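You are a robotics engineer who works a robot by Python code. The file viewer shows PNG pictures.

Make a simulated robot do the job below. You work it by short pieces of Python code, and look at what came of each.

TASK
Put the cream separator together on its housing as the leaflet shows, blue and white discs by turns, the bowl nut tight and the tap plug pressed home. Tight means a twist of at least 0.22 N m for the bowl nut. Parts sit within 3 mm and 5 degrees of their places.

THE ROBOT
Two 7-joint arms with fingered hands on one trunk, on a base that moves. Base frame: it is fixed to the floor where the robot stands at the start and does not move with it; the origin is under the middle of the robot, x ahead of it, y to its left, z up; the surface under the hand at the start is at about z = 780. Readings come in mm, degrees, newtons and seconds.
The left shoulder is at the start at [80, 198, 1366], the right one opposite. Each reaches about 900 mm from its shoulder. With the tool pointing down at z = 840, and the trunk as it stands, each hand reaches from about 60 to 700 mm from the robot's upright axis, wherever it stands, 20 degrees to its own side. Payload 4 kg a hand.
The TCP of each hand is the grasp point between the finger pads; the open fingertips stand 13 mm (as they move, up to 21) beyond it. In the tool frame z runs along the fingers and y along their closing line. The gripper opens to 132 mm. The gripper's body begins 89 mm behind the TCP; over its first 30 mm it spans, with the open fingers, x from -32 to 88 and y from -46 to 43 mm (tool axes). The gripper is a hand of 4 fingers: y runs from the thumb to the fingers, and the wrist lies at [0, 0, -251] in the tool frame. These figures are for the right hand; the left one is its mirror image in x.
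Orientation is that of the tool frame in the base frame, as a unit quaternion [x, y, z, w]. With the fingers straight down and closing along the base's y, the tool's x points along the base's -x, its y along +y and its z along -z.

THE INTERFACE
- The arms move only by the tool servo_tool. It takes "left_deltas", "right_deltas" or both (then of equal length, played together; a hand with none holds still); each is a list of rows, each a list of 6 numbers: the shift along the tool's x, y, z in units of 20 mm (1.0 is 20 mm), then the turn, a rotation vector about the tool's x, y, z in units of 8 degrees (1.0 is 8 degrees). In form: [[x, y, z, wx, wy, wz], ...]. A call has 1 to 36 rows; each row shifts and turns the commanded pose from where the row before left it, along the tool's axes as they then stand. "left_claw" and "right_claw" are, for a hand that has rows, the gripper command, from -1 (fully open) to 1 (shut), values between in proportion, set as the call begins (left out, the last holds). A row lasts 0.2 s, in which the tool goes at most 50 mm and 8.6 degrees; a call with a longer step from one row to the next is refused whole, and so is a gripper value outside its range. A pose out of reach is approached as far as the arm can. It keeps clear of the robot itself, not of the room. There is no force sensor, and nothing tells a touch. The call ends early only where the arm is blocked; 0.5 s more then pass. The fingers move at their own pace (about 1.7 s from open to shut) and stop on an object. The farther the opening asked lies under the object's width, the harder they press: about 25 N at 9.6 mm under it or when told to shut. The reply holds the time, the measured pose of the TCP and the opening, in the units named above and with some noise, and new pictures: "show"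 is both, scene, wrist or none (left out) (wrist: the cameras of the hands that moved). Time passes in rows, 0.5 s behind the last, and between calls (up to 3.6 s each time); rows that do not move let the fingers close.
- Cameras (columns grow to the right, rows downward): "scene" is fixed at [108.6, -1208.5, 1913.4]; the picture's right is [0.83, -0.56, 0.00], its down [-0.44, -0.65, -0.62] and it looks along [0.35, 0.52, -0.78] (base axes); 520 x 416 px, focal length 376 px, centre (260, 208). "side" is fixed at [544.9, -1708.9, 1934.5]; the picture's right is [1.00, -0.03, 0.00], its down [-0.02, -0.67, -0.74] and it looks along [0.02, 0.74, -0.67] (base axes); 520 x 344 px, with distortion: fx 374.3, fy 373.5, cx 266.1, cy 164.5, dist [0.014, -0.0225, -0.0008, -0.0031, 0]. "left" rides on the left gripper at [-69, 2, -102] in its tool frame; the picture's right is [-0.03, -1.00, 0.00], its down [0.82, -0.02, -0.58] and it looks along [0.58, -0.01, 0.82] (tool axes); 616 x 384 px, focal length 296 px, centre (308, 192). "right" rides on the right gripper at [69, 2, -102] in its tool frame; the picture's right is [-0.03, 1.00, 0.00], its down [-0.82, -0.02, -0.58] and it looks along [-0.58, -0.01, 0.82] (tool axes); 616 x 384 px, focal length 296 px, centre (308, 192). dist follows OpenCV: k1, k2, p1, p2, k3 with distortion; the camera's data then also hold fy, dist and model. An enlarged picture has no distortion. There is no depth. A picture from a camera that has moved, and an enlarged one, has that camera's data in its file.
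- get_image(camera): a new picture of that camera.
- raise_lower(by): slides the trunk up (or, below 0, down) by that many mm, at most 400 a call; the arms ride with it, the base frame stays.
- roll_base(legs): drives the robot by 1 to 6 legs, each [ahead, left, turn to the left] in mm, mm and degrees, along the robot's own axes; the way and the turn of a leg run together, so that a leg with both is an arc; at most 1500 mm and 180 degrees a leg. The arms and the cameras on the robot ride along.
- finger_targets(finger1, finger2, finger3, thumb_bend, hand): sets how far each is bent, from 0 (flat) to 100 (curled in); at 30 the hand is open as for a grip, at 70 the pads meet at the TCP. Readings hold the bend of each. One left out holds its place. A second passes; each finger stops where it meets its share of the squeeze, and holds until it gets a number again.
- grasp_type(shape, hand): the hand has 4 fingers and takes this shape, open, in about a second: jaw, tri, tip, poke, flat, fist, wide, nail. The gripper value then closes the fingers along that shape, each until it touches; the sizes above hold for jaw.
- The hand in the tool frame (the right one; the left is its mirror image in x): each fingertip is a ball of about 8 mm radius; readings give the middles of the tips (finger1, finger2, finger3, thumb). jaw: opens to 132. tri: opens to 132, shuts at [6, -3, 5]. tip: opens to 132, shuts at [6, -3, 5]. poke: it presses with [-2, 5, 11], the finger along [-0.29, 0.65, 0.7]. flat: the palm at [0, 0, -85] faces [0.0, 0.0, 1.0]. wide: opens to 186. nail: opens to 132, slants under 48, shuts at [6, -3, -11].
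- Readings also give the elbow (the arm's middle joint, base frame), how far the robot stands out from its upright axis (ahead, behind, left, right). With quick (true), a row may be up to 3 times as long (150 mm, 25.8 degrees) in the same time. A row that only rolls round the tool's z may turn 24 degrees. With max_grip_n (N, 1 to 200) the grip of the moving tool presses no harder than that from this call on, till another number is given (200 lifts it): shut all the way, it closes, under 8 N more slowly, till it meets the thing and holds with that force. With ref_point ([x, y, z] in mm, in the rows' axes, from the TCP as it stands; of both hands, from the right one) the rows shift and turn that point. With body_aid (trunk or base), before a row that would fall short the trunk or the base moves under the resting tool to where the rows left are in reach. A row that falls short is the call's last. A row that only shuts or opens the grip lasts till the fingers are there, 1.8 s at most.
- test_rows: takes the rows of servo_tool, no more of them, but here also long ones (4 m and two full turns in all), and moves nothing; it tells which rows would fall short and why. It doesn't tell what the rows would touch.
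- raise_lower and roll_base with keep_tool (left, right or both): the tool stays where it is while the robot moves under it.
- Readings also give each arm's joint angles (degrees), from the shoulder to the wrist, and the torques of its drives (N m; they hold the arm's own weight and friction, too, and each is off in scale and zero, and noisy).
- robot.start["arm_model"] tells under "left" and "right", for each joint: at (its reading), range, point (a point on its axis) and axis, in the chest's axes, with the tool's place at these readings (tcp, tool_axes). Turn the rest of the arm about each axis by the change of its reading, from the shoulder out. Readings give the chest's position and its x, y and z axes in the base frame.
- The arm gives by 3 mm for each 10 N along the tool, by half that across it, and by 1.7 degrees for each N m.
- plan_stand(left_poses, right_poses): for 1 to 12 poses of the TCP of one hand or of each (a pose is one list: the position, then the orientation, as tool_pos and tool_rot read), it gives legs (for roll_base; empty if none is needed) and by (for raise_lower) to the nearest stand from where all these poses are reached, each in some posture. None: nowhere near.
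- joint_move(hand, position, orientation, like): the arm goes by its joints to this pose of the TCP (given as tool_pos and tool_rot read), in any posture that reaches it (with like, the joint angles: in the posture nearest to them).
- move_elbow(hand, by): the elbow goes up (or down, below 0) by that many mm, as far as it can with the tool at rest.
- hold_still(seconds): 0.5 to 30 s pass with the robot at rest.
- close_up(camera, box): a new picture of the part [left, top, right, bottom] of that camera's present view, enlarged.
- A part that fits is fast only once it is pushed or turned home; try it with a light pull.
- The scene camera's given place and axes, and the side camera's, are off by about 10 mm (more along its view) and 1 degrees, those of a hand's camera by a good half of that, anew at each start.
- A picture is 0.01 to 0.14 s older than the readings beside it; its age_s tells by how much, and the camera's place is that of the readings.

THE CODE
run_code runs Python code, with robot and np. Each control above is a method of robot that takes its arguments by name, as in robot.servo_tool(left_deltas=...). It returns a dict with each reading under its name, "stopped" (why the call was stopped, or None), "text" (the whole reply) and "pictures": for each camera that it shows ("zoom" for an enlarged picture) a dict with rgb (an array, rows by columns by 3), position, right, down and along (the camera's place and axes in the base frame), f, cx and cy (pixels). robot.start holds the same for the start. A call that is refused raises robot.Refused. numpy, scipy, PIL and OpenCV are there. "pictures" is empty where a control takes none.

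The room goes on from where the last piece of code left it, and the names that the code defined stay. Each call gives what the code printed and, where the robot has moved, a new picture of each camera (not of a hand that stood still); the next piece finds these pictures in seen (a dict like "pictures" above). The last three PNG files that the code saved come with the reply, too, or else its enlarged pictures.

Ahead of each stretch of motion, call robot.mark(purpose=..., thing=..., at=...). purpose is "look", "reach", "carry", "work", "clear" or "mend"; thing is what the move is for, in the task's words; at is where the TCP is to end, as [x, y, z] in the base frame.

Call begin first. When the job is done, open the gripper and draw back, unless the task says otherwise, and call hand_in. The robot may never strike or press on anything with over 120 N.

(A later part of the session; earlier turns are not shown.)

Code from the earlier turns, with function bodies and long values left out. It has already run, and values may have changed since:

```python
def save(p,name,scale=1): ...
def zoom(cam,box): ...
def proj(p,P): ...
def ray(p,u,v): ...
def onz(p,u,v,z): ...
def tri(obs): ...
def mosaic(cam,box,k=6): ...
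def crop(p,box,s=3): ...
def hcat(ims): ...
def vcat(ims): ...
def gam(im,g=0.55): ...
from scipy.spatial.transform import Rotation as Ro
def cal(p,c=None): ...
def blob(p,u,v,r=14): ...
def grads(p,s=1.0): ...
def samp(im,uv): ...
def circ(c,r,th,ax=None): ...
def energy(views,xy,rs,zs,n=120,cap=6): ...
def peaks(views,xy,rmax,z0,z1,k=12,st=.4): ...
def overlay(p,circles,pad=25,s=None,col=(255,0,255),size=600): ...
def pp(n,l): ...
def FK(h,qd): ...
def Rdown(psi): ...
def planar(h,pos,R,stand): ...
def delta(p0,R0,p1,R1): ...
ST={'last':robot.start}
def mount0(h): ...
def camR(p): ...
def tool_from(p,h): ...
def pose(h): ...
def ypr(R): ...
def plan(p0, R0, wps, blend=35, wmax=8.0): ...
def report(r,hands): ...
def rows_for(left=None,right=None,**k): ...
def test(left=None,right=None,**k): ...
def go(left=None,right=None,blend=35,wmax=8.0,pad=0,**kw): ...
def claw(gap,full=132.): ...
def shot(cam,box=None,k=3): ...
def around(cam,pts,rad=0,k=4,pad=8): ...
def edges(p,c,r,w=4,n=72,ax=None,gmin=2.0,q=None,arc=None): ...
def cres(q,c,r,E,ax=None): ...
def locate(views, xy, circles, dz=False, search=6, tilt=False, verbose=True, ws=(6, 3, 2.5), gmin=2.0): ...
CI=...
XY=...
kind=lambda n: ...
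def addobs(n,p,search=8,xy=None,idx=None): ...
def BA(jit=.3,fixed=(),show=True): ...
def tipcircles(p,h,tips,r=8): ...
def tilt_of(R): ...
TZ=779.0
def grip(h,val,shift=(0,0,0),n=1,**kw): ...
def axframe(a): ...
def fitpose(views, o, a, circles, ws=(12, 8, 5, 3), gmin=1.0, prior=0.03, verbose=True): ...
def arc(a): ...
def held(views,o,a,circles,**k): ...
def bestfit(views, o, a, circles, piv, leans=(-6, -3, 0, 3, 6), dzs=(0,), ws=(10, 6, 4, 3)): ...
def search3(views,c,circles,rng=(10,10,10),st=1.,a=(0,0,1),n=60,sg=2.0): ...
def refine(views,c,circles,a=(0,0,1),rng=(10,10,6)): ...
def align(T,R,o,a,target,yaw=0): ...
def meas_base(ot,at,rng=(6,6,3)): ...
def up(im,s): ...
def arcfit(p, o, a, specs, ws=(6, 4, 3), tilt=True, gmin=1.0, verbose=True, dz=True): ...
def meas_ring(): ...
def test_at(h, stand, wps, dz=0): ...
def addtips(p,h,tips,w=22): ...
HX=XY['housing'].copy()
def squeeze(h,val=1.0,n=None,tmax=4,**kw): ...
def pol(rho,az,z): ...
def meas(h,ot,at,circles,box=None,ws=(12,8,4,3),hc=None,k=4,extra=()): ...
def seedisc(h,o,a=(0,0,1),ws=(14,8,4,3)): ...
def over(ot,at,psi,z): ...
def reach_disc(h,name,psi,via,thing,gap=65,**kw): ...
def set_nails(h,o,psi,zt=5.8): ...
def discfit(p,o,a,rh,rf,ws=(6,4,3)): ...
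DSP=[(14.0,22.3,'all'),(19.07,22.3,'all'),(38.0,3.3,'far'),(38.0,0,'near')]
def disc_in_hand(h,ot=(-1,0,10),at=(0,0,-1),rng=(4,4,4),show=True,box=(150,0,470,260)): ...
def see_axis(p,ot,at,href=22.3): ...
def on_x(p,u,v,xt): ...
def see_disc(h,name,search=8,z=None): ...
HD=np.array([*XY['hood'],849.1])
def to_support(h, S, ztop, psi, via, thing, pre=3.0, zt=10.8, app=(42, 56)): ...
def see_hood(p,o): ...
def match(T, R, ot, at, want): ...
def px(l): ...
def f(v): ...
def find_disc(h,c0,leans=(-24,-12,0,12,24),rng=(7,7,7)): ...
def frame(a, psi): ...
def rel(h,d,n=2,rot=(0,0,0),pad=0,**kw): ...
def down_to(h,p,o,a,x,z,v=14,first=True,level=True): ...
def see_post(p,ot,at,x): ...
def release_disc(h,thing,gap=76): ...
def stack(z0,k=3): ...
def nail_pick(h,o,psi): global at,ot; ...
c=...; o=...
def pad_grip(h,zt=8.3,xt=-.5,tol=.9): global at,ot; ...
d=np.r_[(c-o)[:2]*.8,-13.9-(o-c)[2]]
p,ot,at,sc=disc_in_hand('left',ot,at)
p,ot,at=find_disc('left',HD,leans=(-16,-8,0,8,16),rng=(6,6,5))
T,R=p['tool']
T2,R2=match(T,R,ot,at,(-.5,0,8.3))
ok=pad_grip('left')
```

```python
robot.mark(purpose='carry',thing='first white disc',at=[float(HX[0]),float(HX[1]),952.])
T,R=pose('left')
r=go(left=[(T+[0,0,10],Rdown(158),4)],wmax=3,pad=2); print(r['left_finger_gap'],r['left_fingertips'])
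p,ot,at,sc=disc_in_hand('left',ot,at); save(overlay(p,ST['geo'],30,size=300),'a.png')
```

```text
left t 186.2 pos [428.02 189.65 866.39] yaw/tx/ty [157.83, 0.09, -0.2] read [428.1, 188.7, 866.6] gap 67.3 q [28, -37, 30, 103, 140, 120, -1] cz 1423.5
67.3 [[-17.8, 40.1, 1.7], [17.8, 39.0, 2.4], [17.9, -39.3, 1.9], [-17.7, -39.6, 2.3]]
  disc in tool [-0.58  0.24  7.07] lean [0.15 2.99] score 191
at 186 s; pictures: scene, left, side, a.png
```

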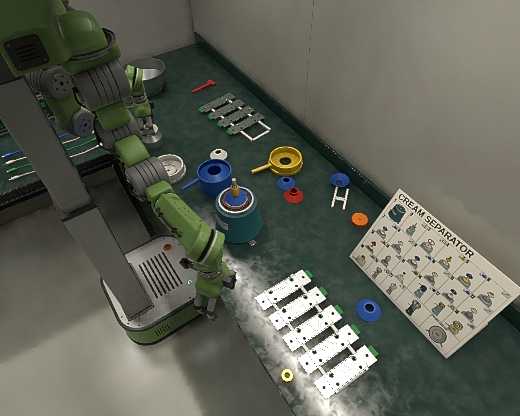

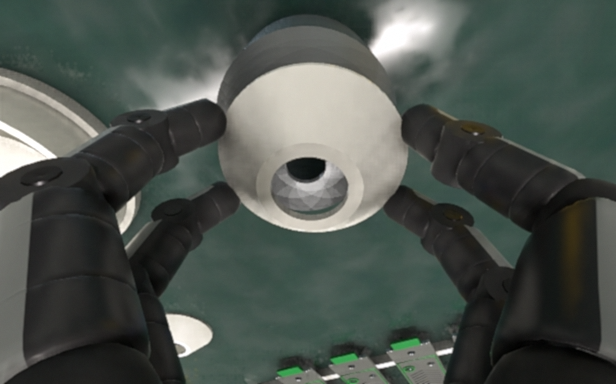

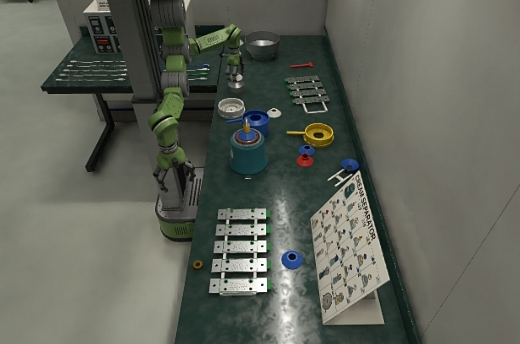

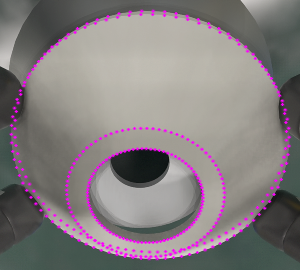

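```python
T,R=p['tool']; o=T+R@ot; c=see_hood(p,o)
d=np.r_[(c-o)[:2],-13.3-2.0-(o-c)[2]]+R@[0,-.4,0]
r=go(left=[(T+d,R,3.5)]); print(r['left_fingertips'])
p,ot,at,sc=disc_in_hand('left',ot-[0,0,1.5],at); T,R=p['tool']; g=ST['geo']; see_hood(p,T+R@ot); save(overlay(p,g,30,size=300),'a.png')
```

```text
hood top [427.42 187.   863.64] disc - hood [-0.02  2.62 -4.32] 121 0.59
left t 187.3 pos [428.08 186.76 857.62] yaw/tx/ty [157.75, 0.2, -0.2] read [428.6, 186.8, 857.4] gap 67.3 q [27, -36, 29, 102, 141, 117, 1] cz 1423.5
[[-17.8, 40.1, 1.7], [17.8, 39.0, 2.4], [17.9, -39.3, 1.9], [-17.7, -39.6, 2.3]]
  disc in tool [-0.61  0.3   7.01] lean [0.11 2.95] score 235
  hood top [426.78 186.26 862.06] disc - hood [  0.64   0.43 -11.46] 101 0.66
at 187 s; pictures: scene, left, side, a.png
```

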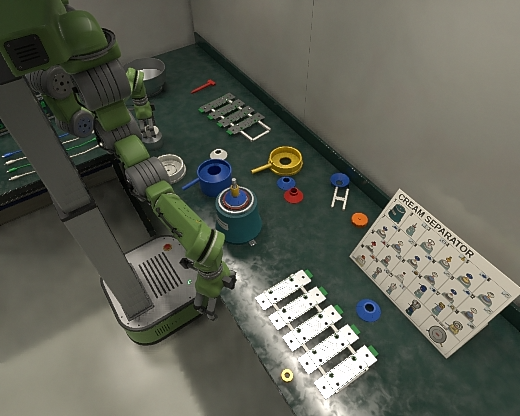

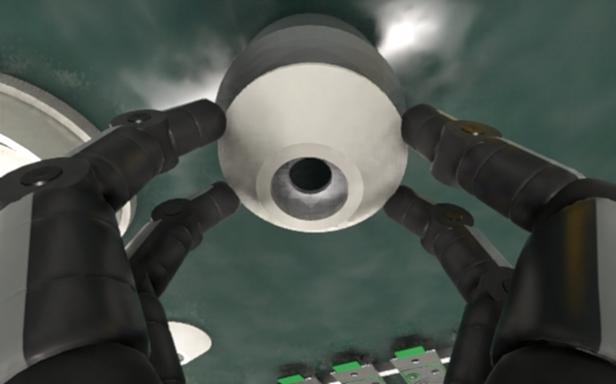

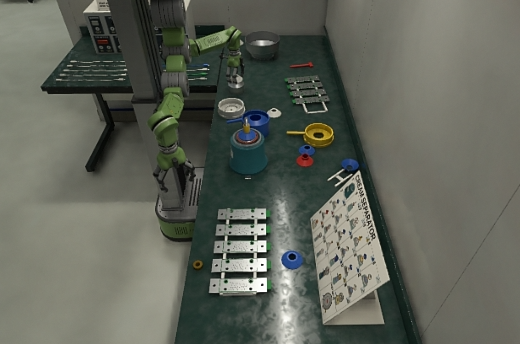

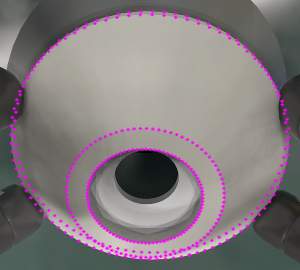

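```python
T,R=pose('left')
r=go(left=[(T+[0,0,32],R,12,15),(pol(400,-8,905),Rdown(120),28)],wmax=6)
ot0=ot.copy(); p,ot,at,sc=disc_in_hand('left',ot,at)
if sc>150 and abs(ot[2]-ot0[2])<.5:
    top,Rh=over(ot,at,90,1043)
    W=[(pol(540,-33,920),Rdown(108),32,70),(pol(582,-50,top[2]),Rdown(97),28,50),(top,Rh,25)]
    if test(left=W,wmax=6): r=go(left=W,wmax=6)
    p,ot,at,sc=disc_in_hand('left',ot,at); o,a,x=see_axis(p,ot,at)
save(overlay(p,ST['geo'],30,size=400),'a.png')
```

```text
left t 190.5 pos [625.78  33.18 901.89] yaw/tx/ty [120.06, -0.12, 0.23] read [626.6, 32.8, 902.4] gap 67.3 q [-8, -5, 32, 75, 134, 128, -8] cz 1422.9
  disc in tool [-0.61  0.21  7.28] lean [-0.03  3.22] score 242
22 rows: every row is in reach
left t 196.0 pos [ 497.62 -443.48 1053.62] yaw/tx/ty [90.28, -3.26, 0.01] read [497.0, -444.8, 1052.9] gap 64.8 q [-62, 47, 18, 38, 135, 132, 15] cz 1422.5
  disc in tool [0.85 0.34 8.32] lean [-0.21  1.88] score 42
  fit [497.45, -440.58, 1.19, -0.0, -0.0] n 114 med px 0.2
  hole - post [-0.19 -3.11] bottom z 1044.1 lean [1.38 0.2 ]
at 196 s; pictures: scene, left, side, a.png
```

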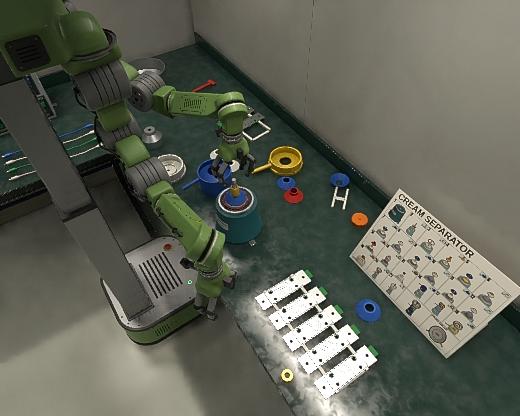

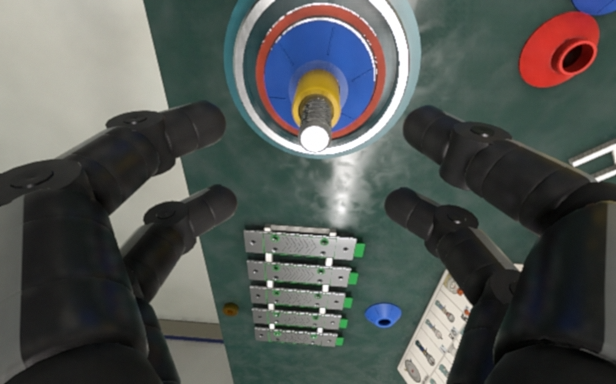

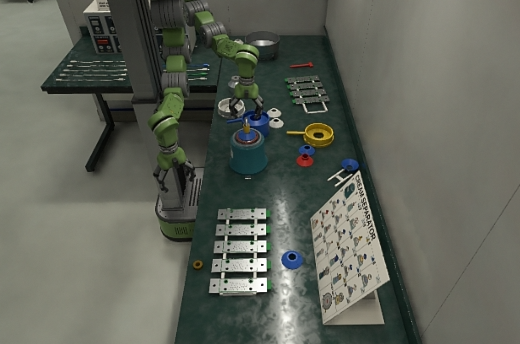

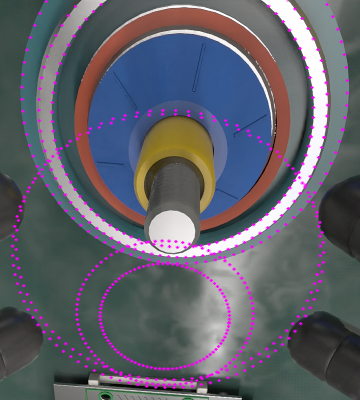

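```python
import inspect
a=robot.get_image(camera='side'); b=robot.get_image(camera='scene')
print(a.keys())
```

```text
dict_keys(['stopped', 'text', 'taken', 'pictures'])
at 196 s; pictures: none, as the robot has not moved
```

```python
vs=[around(c,[[630,-150,780],[630,-56,790],[534,-212,860]],90,5) for c in ('side','scene')]
save(hcat([gam(v['rgb'],.8) for v in vs]),'a.png')
```

```text
at 196 s; pictures: a.png
```

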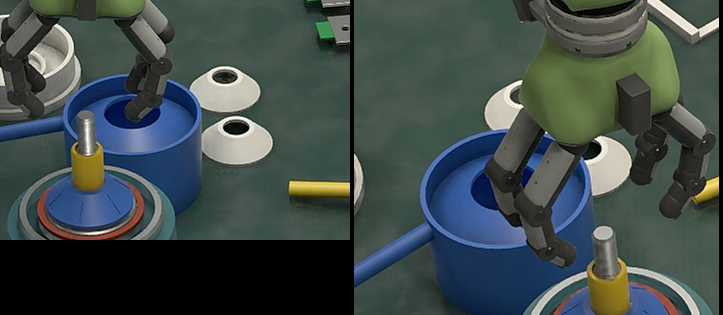

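```python
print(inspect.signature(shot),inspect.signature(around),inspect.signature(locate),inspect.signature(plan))
print(XY); print({k:v for k,v in CI.items()})
vs=[around(c,[[630,-150,780],[630,-56,790],[534,-212,860]],80,6) for c in ('side','scene')]
DC=[(38,3.3),(19.07,22.3),(14,22.3)]
c,e=refine(vs[:1],[632,-160,TZ],DC,rng=(25,25,0)); print(c,e)
c1,e=refine(vs[:1],[633,-56,TZ],DC,rng=(8,8,0)); print(c1,e)
save(hcat([overlay(vs[0],[(*c[:2],TZ+h,r) for r,h in DC]+[(*c1[:2],TZ+h,r) for r,h in DC],80),overlay(vs[1],[(*c[:2],TZ+h,r) for r,h in DC],80)]),'a.png')
save(up(robot.get_image(camera='side')['pictures']['side']['rgb'],2),'b.png')
save(up(robot.get_image(camera='scene')['pictures']['scene']['rgb'],2),'c.png')
```

```text
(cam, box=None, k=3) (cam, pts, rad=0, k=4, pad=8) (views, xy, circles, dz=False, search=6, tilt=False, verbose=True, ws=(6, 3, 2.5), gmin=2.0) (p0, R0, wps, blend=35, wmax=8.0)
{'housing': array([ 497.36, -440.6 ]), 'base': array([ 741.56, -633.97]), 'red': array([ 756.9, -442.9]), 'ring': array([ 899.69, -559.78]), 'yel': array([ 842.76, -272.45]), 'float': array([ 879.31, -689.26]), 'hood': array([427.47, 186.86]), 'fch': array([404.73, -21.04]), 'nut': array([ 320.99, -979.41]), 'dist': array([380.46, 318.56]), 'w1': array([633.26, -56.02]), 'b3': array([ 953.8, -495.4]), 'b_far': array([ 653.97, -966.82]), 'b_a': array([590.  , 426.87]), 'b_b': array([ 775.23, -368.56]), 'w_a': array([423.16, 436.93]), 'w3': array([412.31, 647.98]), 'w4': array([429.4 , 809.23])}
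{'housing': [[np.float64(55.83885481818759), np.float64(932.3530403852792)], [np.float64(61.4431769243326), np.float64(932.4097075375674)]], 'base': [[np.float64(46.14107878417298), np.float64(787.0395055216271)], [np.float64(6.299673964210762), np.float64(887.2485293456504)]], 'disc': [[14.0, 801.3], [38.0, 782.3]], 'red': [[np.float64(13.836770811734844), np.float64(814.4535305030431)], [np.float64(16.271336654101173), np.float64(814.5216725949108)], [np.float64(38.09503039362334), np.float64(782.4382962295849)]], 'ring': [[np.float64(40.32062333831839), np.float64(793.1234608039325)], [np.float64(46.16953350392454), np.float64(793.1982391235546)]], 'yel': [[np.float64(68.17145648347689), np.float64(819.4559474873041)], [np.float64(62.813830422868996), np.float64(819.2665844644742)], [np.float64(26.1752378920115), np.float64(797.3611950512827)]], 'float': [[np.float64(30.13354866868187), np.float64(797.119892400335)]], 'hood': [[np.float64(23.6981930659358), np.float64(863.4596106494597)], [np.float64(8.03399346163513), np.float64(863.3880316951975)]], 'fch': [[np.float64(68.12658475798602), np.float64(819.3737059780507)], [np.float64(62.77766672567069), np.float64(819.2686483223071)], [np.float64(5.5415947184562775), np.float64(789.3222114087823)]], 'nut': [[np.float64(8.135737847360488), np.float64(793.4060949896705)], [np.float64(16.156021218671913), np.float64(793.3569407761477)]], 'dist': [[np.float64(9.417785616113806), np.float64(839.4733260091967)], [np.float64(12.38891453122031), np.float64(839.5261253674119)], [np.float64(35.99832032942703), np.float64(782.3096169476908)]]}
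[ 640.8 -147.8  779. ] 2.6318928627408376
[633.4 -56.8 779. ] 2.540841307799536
at 196 s; pictures: a.png, b.png, c.png
```

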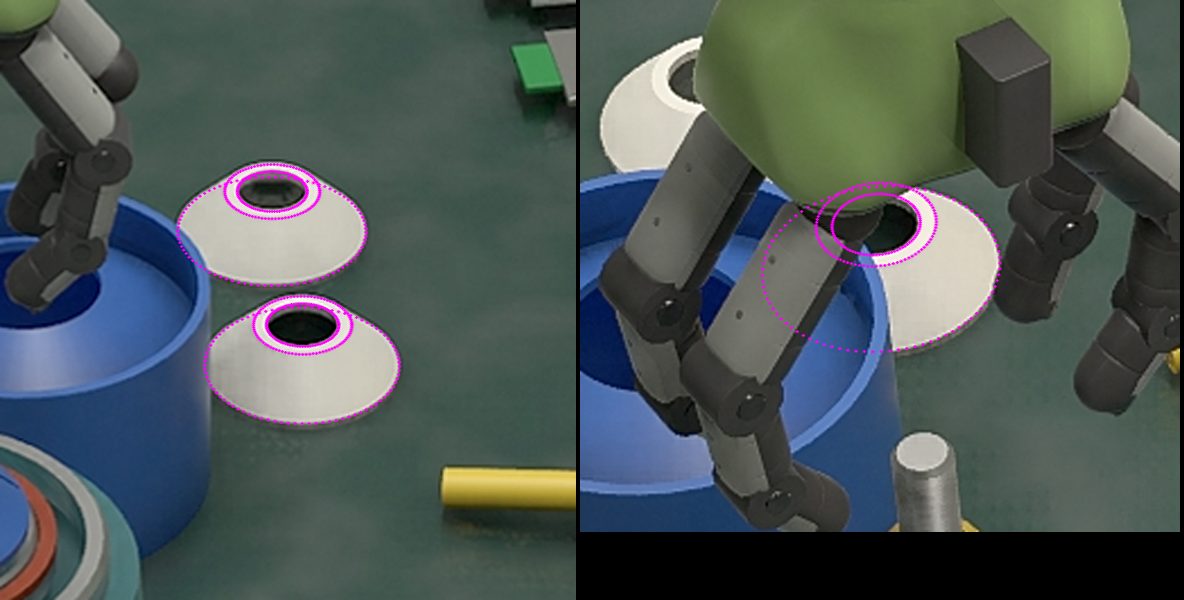

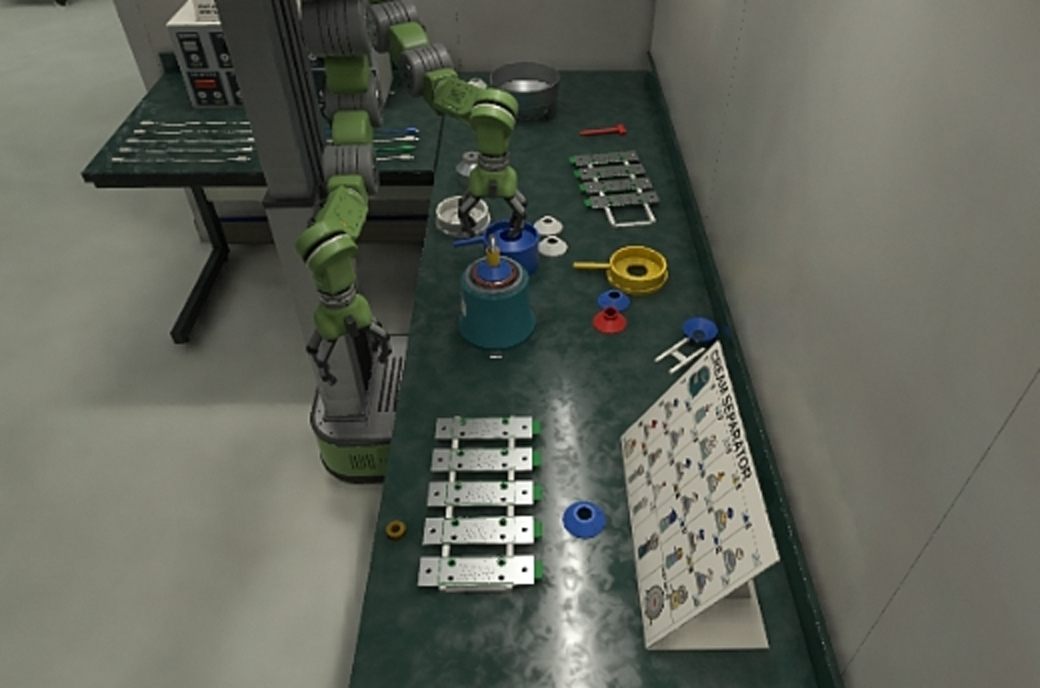

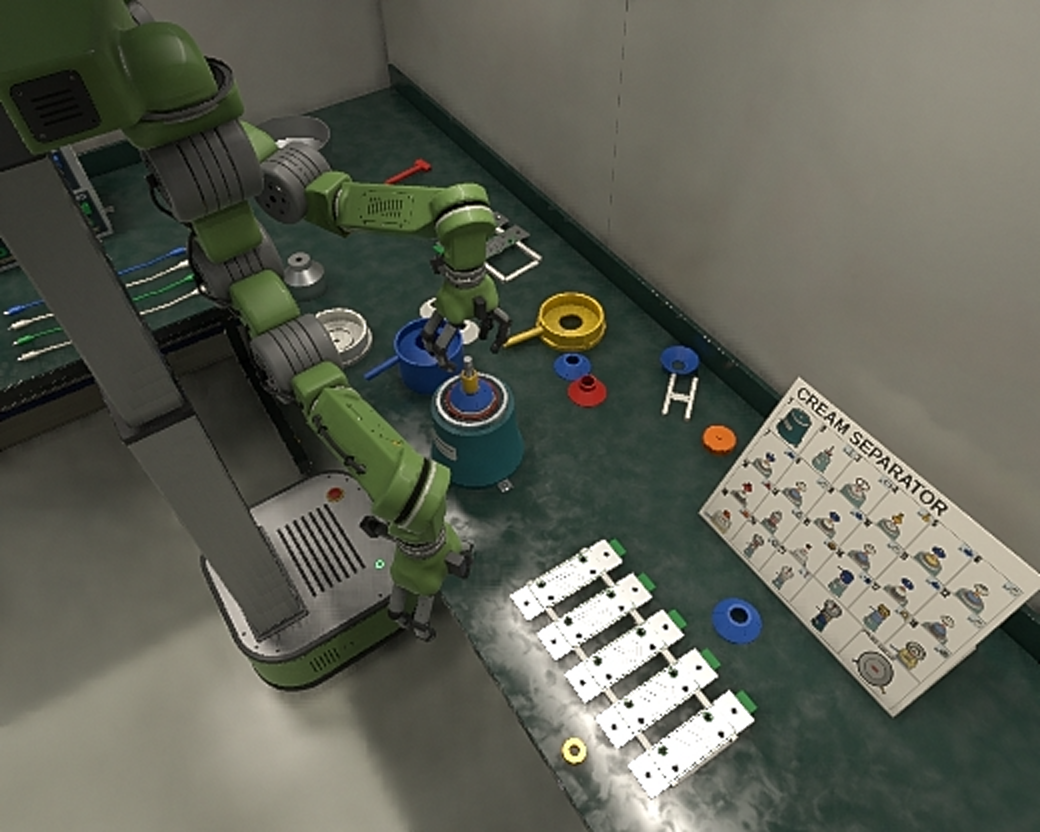

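```python
XY['w_a']=np.array([640.8,-147.8])
TL,RL=pose('left'); TR,RR=pose('right'); print(TL,ypr(RL),TR,ypr(RR))
r=ST['last']; print({k:v for k,v in r.items() if 'finger' in k or 'bend' in k})
ims=[]
for c in ('side','scene'):
    for T in (TL,TR):
        v=around(c,[T+[0,0,-15],T+[0,0,95]],62,6); ims.append(gam(up(v['rgb'],2),.6))
save(hcat(ims[:2]),'a.png'); save(hcat(ims[2:]),'b.png')
save(np.vstack([gam(robot.get_image(camera=h)['pictures'][h]['rgb'],.7) for h in ('left','right')]),'c.png')
```

```text
[ 497.62 -443.48 1053.62] (np.float64(90.27589515901735), np.float64(-3.262496029117562), np.float64(0.008097035548767966)) [ 248.46 -754.2   985.59] (np.float64(-59.13891124396813), np.float64(-0.06531069156133162), np.float64(-0.02288717934252272))
{'left_finger_gap': 64.8, 'left_bend': [51.0, 51.0, 51.0, 42.0], 'left_fingertips': [[-18.8, 40.2, 0.9], [17.8, 40.1, 1.4], [17.8, -40.6, 1.1], [-17.8, -41.0, 0.5]], 'right_finger_gap': 80.3, 'right_bend': [46.0, 46.0, 46.0, 46.0], 'right_fingertips': [[17.6, 48.0, 4.9], [-18.3, 47.7, 5.4], [-18.9, -48.1, 5.3], [19.5, -46.9, 5.0]]}
at 196 s; pictures: a.png, b.png, c.png
```

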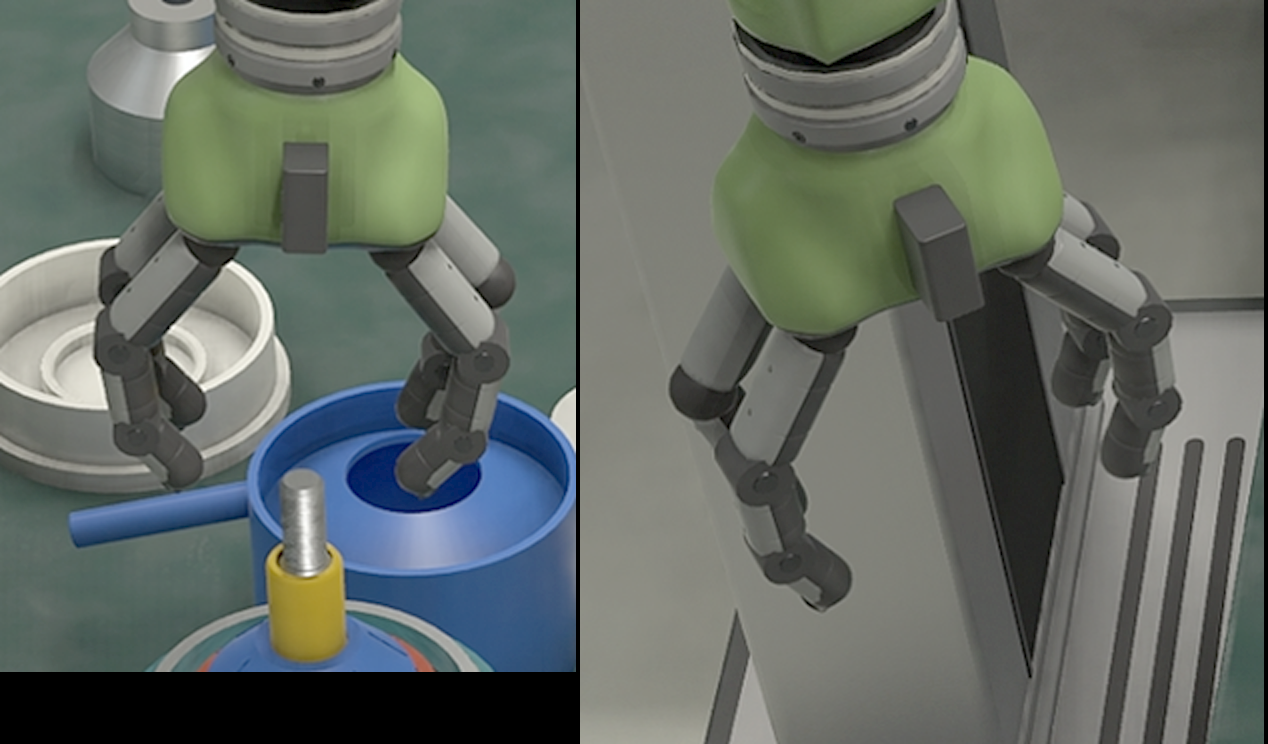

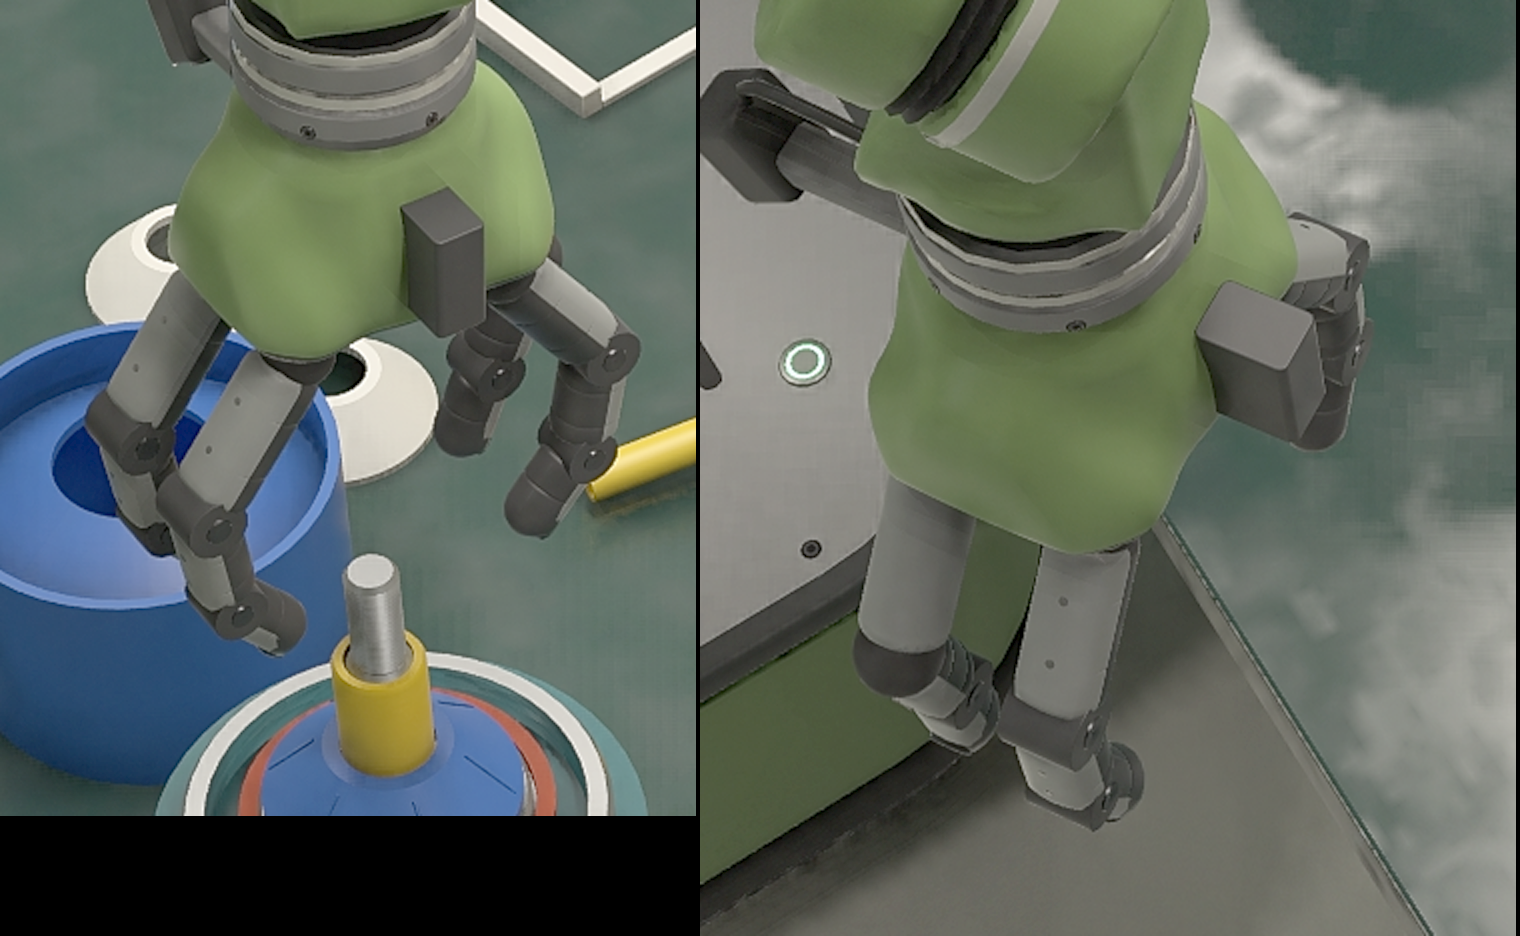

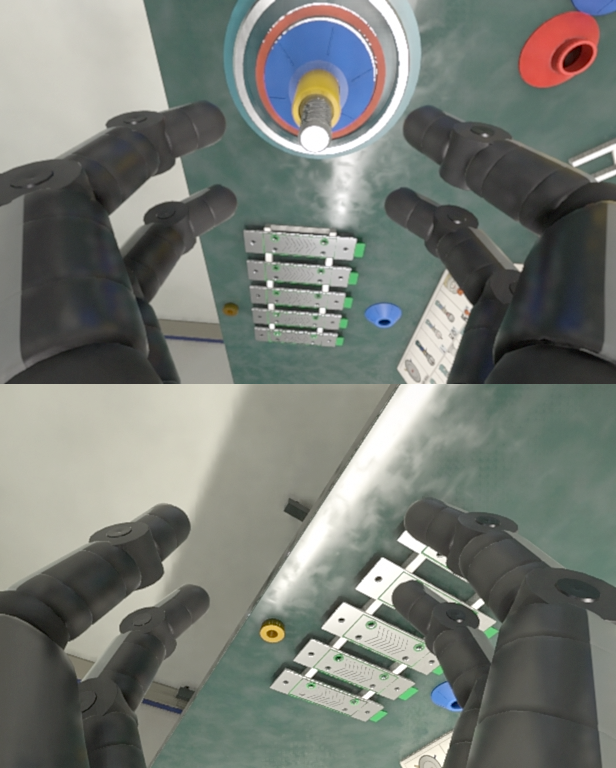

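```python
psi=50
G=np.array([*XY['w_a'],TZ+6]); W=[((585,-305,1035),Rdown(75),35),((646,-150,915),Rdown(psi),35),(G+[0,0,38],Rdown(psi),25)]
if test(left=W+[(G,Rdown(psi),10)]):
    robot.mark(purpose='mend',thing='dropped white disc',at=[float(v) for v in G])
    r=go(left=W); print(r['left_fingertips'])
    o=see_disc('left','w_a')
```

```text
19 rows: every row is in reach
left t 199.6 pos [ 641.27 -148.86  822.63] yaw/tx/ty [50.09, -0.11, -0.37] read [641.8, -147.5, 821.4] gap 64.8 q [-30, 16, 20, 47, 150, 100, -41] cz 1423.2
[[-18.8, 40.2, 0.9], [17.8, 40.1, 1.4], [17.8, -40.6, 1.1], [-17.8, -41.0, 0.5]]
disc [ 639.44 -148.44  779.44] lean [0.08 0.08] in tool [ 0.59  1.79 43.19] n 311 0.42
at 200 s; pictures: scene, left, side, d.png
```

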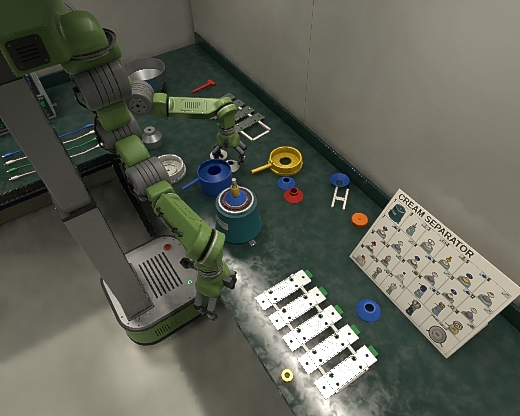

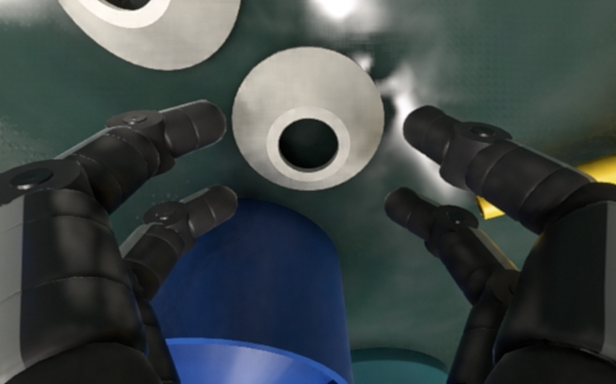

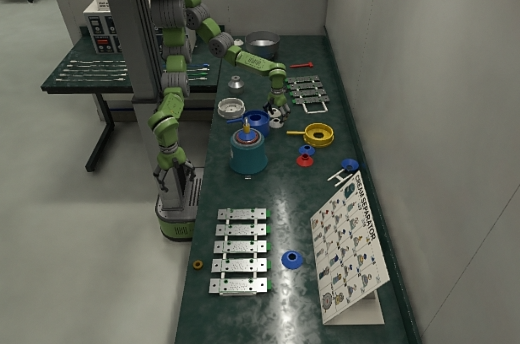

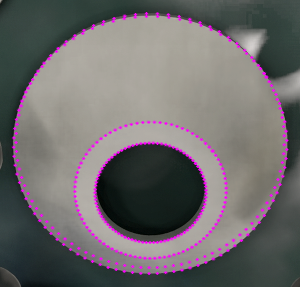

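```python
ok=nail_pick('left',o,psi); print(ok)
def drift(p0,p1,ot,at):
    # shift (px of the enlarged picture) of the disc's edges between two pictures of the hand camera, as a rigid move in the tool frame
    out=[]
    for p in (p0,p1):
        T,R=p['tool']; o,a=arcfit(p,T+R@ot,R@at,DSP,ws=(5,3,3),gmin=.7,verbose=False); out.append(np.r_[R.T@(o-T),np.degrees(np.arcsin((R.T@a)[:2]))])
    return out[1]-out[0]
def inhand(h,n=3,box=(150,0,470,260)):
    global ot,at
    p,ot,at,sc=disc_in_hand(h,ot,at,show=False); xs=[np.r_[ot,at]]
    for i in range(n-1):
        p=shot(h,list(box),4); T,R=p['tool']; o,a=arcfit(p,T+R@ot,R@at,DSP,ws=(5,3,3),gmin=.7,verbose=False); xs.append(np.r_[R.T@(o-T),R.T@a])
    x=np.mean(xs,0); ot,at=x[:3],x[3:]/np.linalg.norm(x[3:]); r=ST['last']; tips=np.array(r[h+'_fingertips'])
    print('  t',r['t'],'in tool',ot,'lean',np.degrees(np.arcsin(at[:2])),'score',round(sc),'gap',r[h+'_finger_gap'],'tips z',tips[:,2].tolist()); return p,sc
p0,sc=inhand('left')
if ok:
    robot.mark(purpose='carry',thing='white disc',at=[float(o[0]),float(o[1]),800.])
    r=rel('left',(0,0,-14),2,max_grip_n=2.5); ST['last']=r
    p1,sc=inhand('left')
    r=robot.hold_still(seconds=2); ST['last']=r
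    p2,sc=inhand('left')
    save(hcat([gam(p['rgb'],.7) for p in (p0,p1,p2)]),'a.png',.5)
```

```text
left t 201.2 pos [ 641.82 -147.85  791.09] yaw/tx/ty [49.67, 0.31, 0.19] read [639.8, -146.9, 788.9] gap 64.4 q [-30, 20, 14, 42, 153, 91, -38] cz 1423.3
  t 201.9 gap 61.3 [[-17.9, 35.4, -2.4], [18.4, 37.0, -2.7], [18.2, -35.9, -2.1], [-18.4, -36.6, -1.6]]
left t 201.9 pos [ 641.57 -147.09  788.25] yaw/tx/ty [49.72, 0.37, 0.08] read [640.8, -145.6, 786.2] gap 61.3 q [-30, 20, 14, 42, 153, 90, -38] cz 1423.2
  disc in tool [ 0.58 -0.22  8.43] lean [-0.2  -0.16] score 213
True
  t 201.9 in tool [ 0.59 -0.23  8.43] lean [-0.19 -0.15] score 215 gap 61.3 tips z [-2.4, -2.7, -2.1, -1.6]
  t 202.9 in tool [-5.69 -0.11 16.06] lean [ 0.57 -0.48] score 85 gap 61.3 tips z [-1.6, -0.3, -0.6, -2.4]
  t 205.1 in tool [-2.9   0.07 20.01] lean [-0.37 -0.09] score 235 gap 56.7 tips z [-4.2, -5.8, -4.4, -4.6]
at 205 s; pictures: scene, left, side, a.png
```

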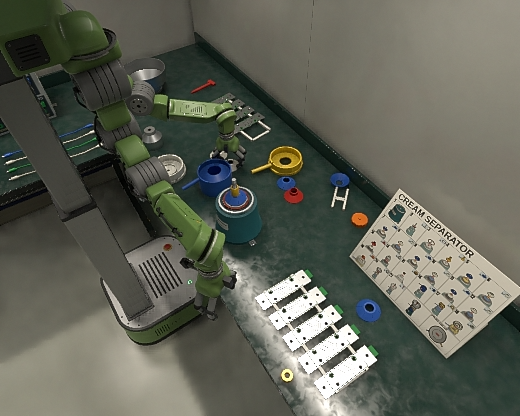

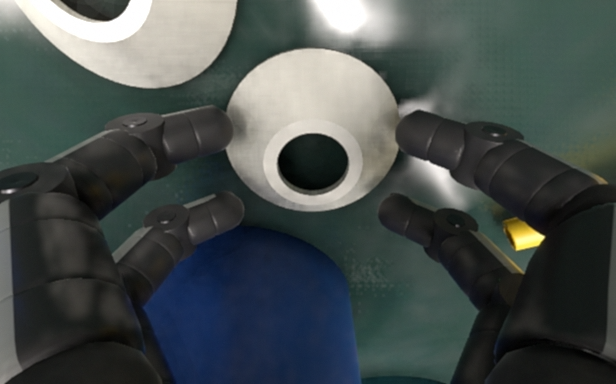

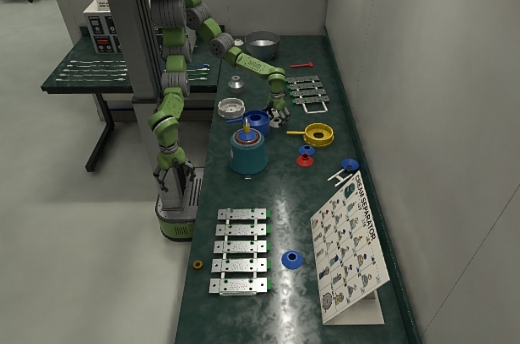

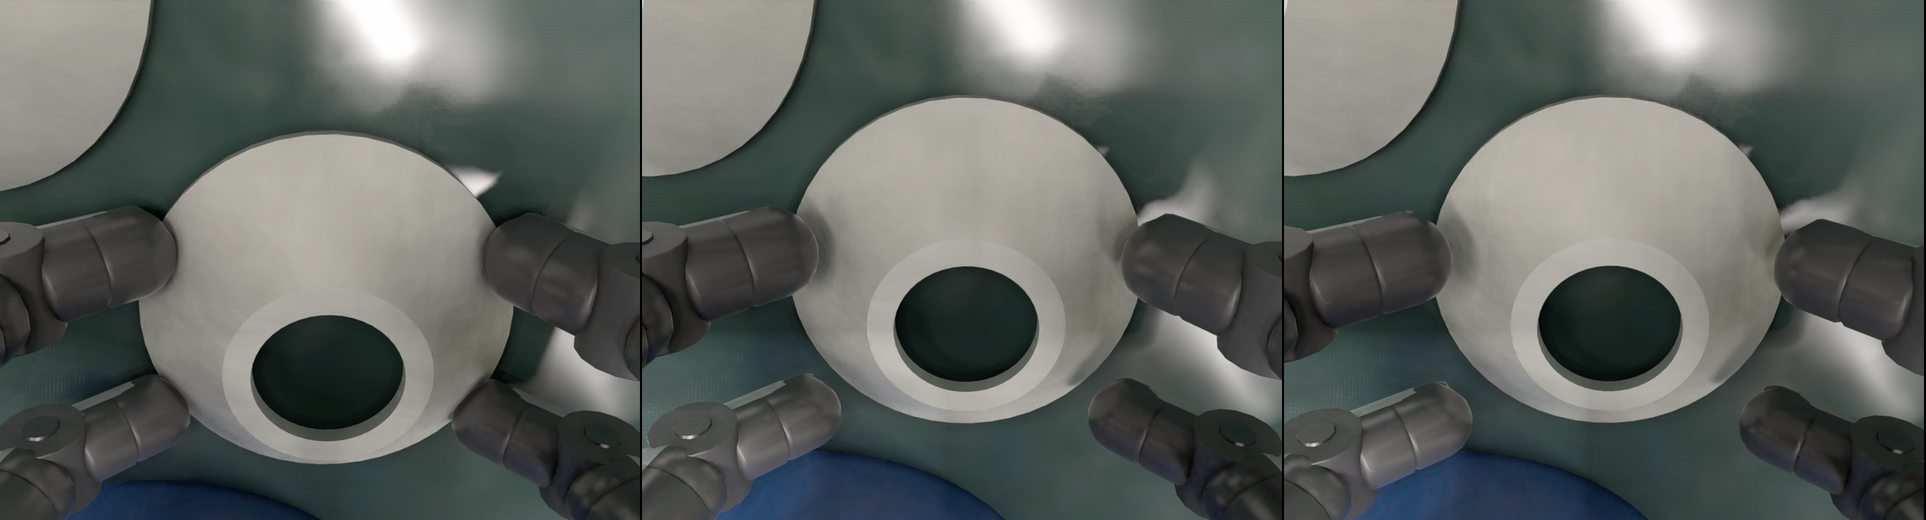

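```python
T,R=pose('left'); o=T+R@ot; print('disc',o); o[2]=779.4
robot.mark(purpose='mend',thing='dropped white disc',at=[float(o[0]),float(o[1]),785.])
G=o+[0,0,5.8]
r=go(left=[(np.r_[o[:2],T[2]],Rdown(psi),1.6,0),(G,Rdown(psi),4)],left_claw=claw(65),max_grip_n=6)
r=squeeze('left',claw(57),max_grip_n=6)
p0,ot,at,sc=disc_in_hand('left',(0,0,9)); print(HD)
if 60<r['left_finger_gap']<63 and sc>120:
    r=to_support('left',HD,863.4,90,[((636,-138,826),Rdown(54),16,14)],'white disc',pre=2,app=(38,-59))
    p1,sc=inhand('left'); T,R=p1['tool']; c=see_hood(p1,T+R@ot)
    save(hcat([gam(p['rgb'],.7) for p in (p0,p1)]),'a.png',.5)
```

```text
disc [ 641.5  -145.47  779.03]
left t 206.8 pos [ 643.27 -145.2   790.51] yaw/tx/ty [50.17, 0.13, 0.1] read [642.7, -144.5, 788.9] gap 64.4 q [-29, 21, 14, 42, 153, 91, -38] cz 1423.8
  t 207.6 gap 61.3 [[-18.1, 35.7, -2.1], [17.7, 36.8, -1.9], [17.2, -34.9, -2.1], [-18.3, -36.9, -2.3]]
left t 207.6 pos [ 644.08 -144.85  788.84] yaw/tx/ty [50.08, 0.3, 0.14] read [642.8, -145.4, 786.7] gap 61.3 q [-29, 21, 14, 42, 153, 90, -37] cz 1423.5
  disc in tool [-0.42  0.21  8.68] lean [-0.26 -0.09] score 221
[427.47 186.86 849.1 ]
23 rows: every row is in reach
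left t 213.3 pos [426.67 184.81 860.85] yaw/tx/ty [89.91, -0.29, -0.05] read [425.3, 186.5, 860.6] gap 61.1 q [27, -38, 31, 104, 138, 122, -69] cz 1408.6
[[-18.6, 35.1, -1.4], [17.7, 35.3, -1.3], [17.6, -35.8, -1.7], [-17.8, -34.6, -2.7]]
  t 213.3 in tool [-0.73 -0.42 10.36] lean [-1.24 -0.63] score 235 gap 61.1 tips z [-1.4, -1.3, -1.7, -2.7]
  hood top [428.05 185.44 862.03] disc - hood [ -1.02   0.1  -11.55] 100 0.7
at 213 s; pictures: scene, left, side, a.png
```

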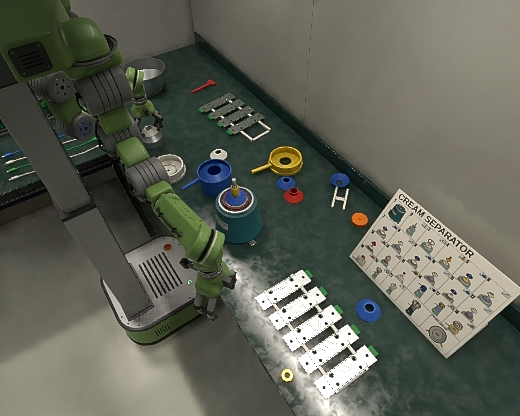

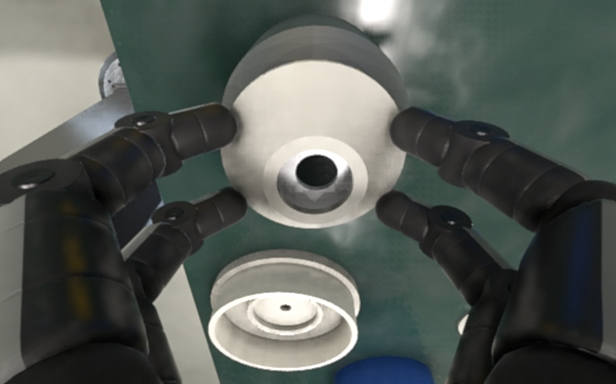

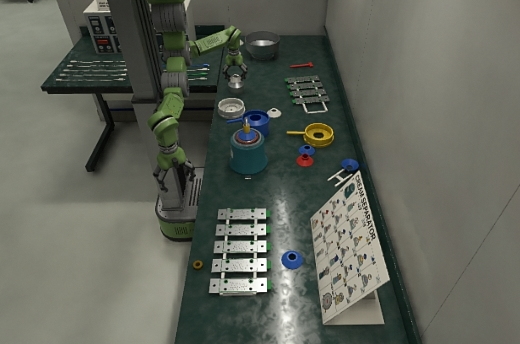

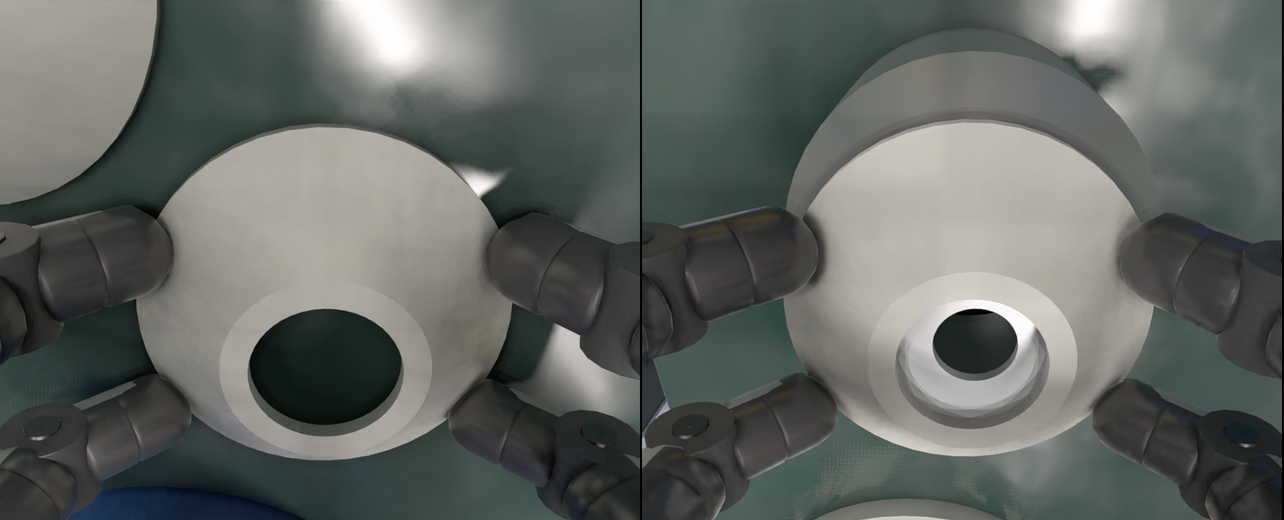

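```python
ps=[p1]
for i in range(2):
    r=robot.hold_still(seconds=2.5); ST['last']=r; p,sc=inhand('left'); ps.append(p); print(r['left_fingertips'])
save(hcat([gam(p['rgb'],.7) for p in ps]),'a.png',.5)
```

```text
t 215.8 in tool [-0.75 -0.52 10.39] lean [-1.15 -0.66] score 239 gap 61.1 tips z [-1.4, -1.3, -1.1, -2.7]
[[-18.6, 35.1, -1.4], [17.7, 35.3, -1.3], [19.1, -35.5, -1.1], [-17.8, -34.6, -2.7]]
  t 218.3 in tool [-0.73 -0.55 10.62] lean [-1.52 -0.35] score 237 gap 61.4 tips z [-1.4, -1.3, -2.7, -2.7]
[[-18.6, 35.1, -1.4], [17.7, 35.3, -1.3], [18.4, -35.7, -2.7], [-17.8, -34.6, -2.7]]
at 218 s; pictures: scene, side, a.png
```

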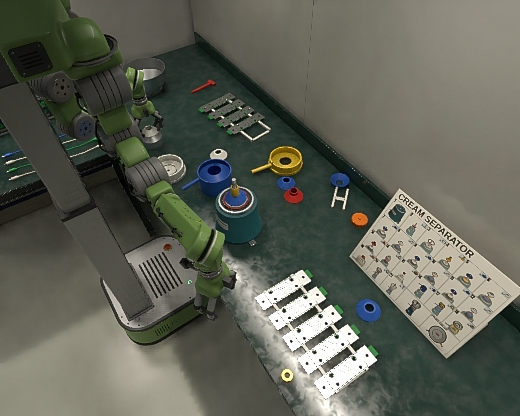

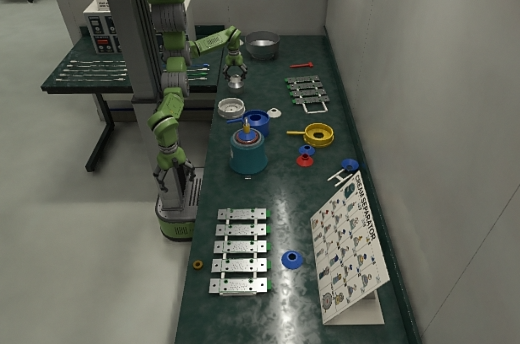

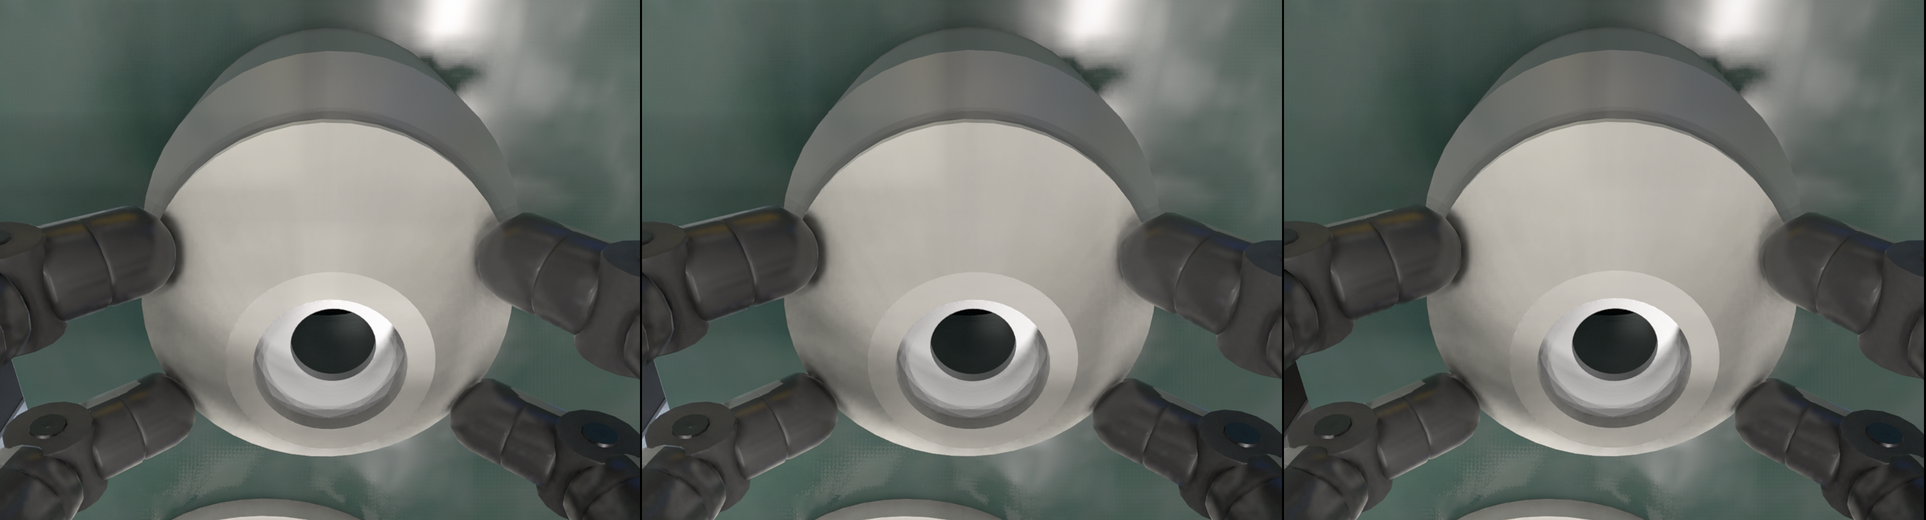

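```python
ims=[]
for box in ([200,170,270,235],[360,172,430,237],[195,90,265,155],[365,92,435,157]):
    v=[shot('left',box,6)['rgb'].astype(float) for i in range(4)]
    ims.append(gam(up(np.mean(v,0).astype(np.uint8),2),.5))
save(np.vstack([hcat(ims[2:]),hcat(ims[:2])]),'a.png',.8)
T,R=pose('left')
ims=[]
for c in ('side','scene'):
    v=[around(c,[T+[0,0,-15],T+[0,0,20]],55,6)['rgb'].astype(float) for i in range(4)]
    ims.append(gam(up(np.mean(v,0).astype(np.uint8),3),.6))
save(hcat(ims),'b.png')
```

```text
at 218 s; pictures: a.png, b.png
```

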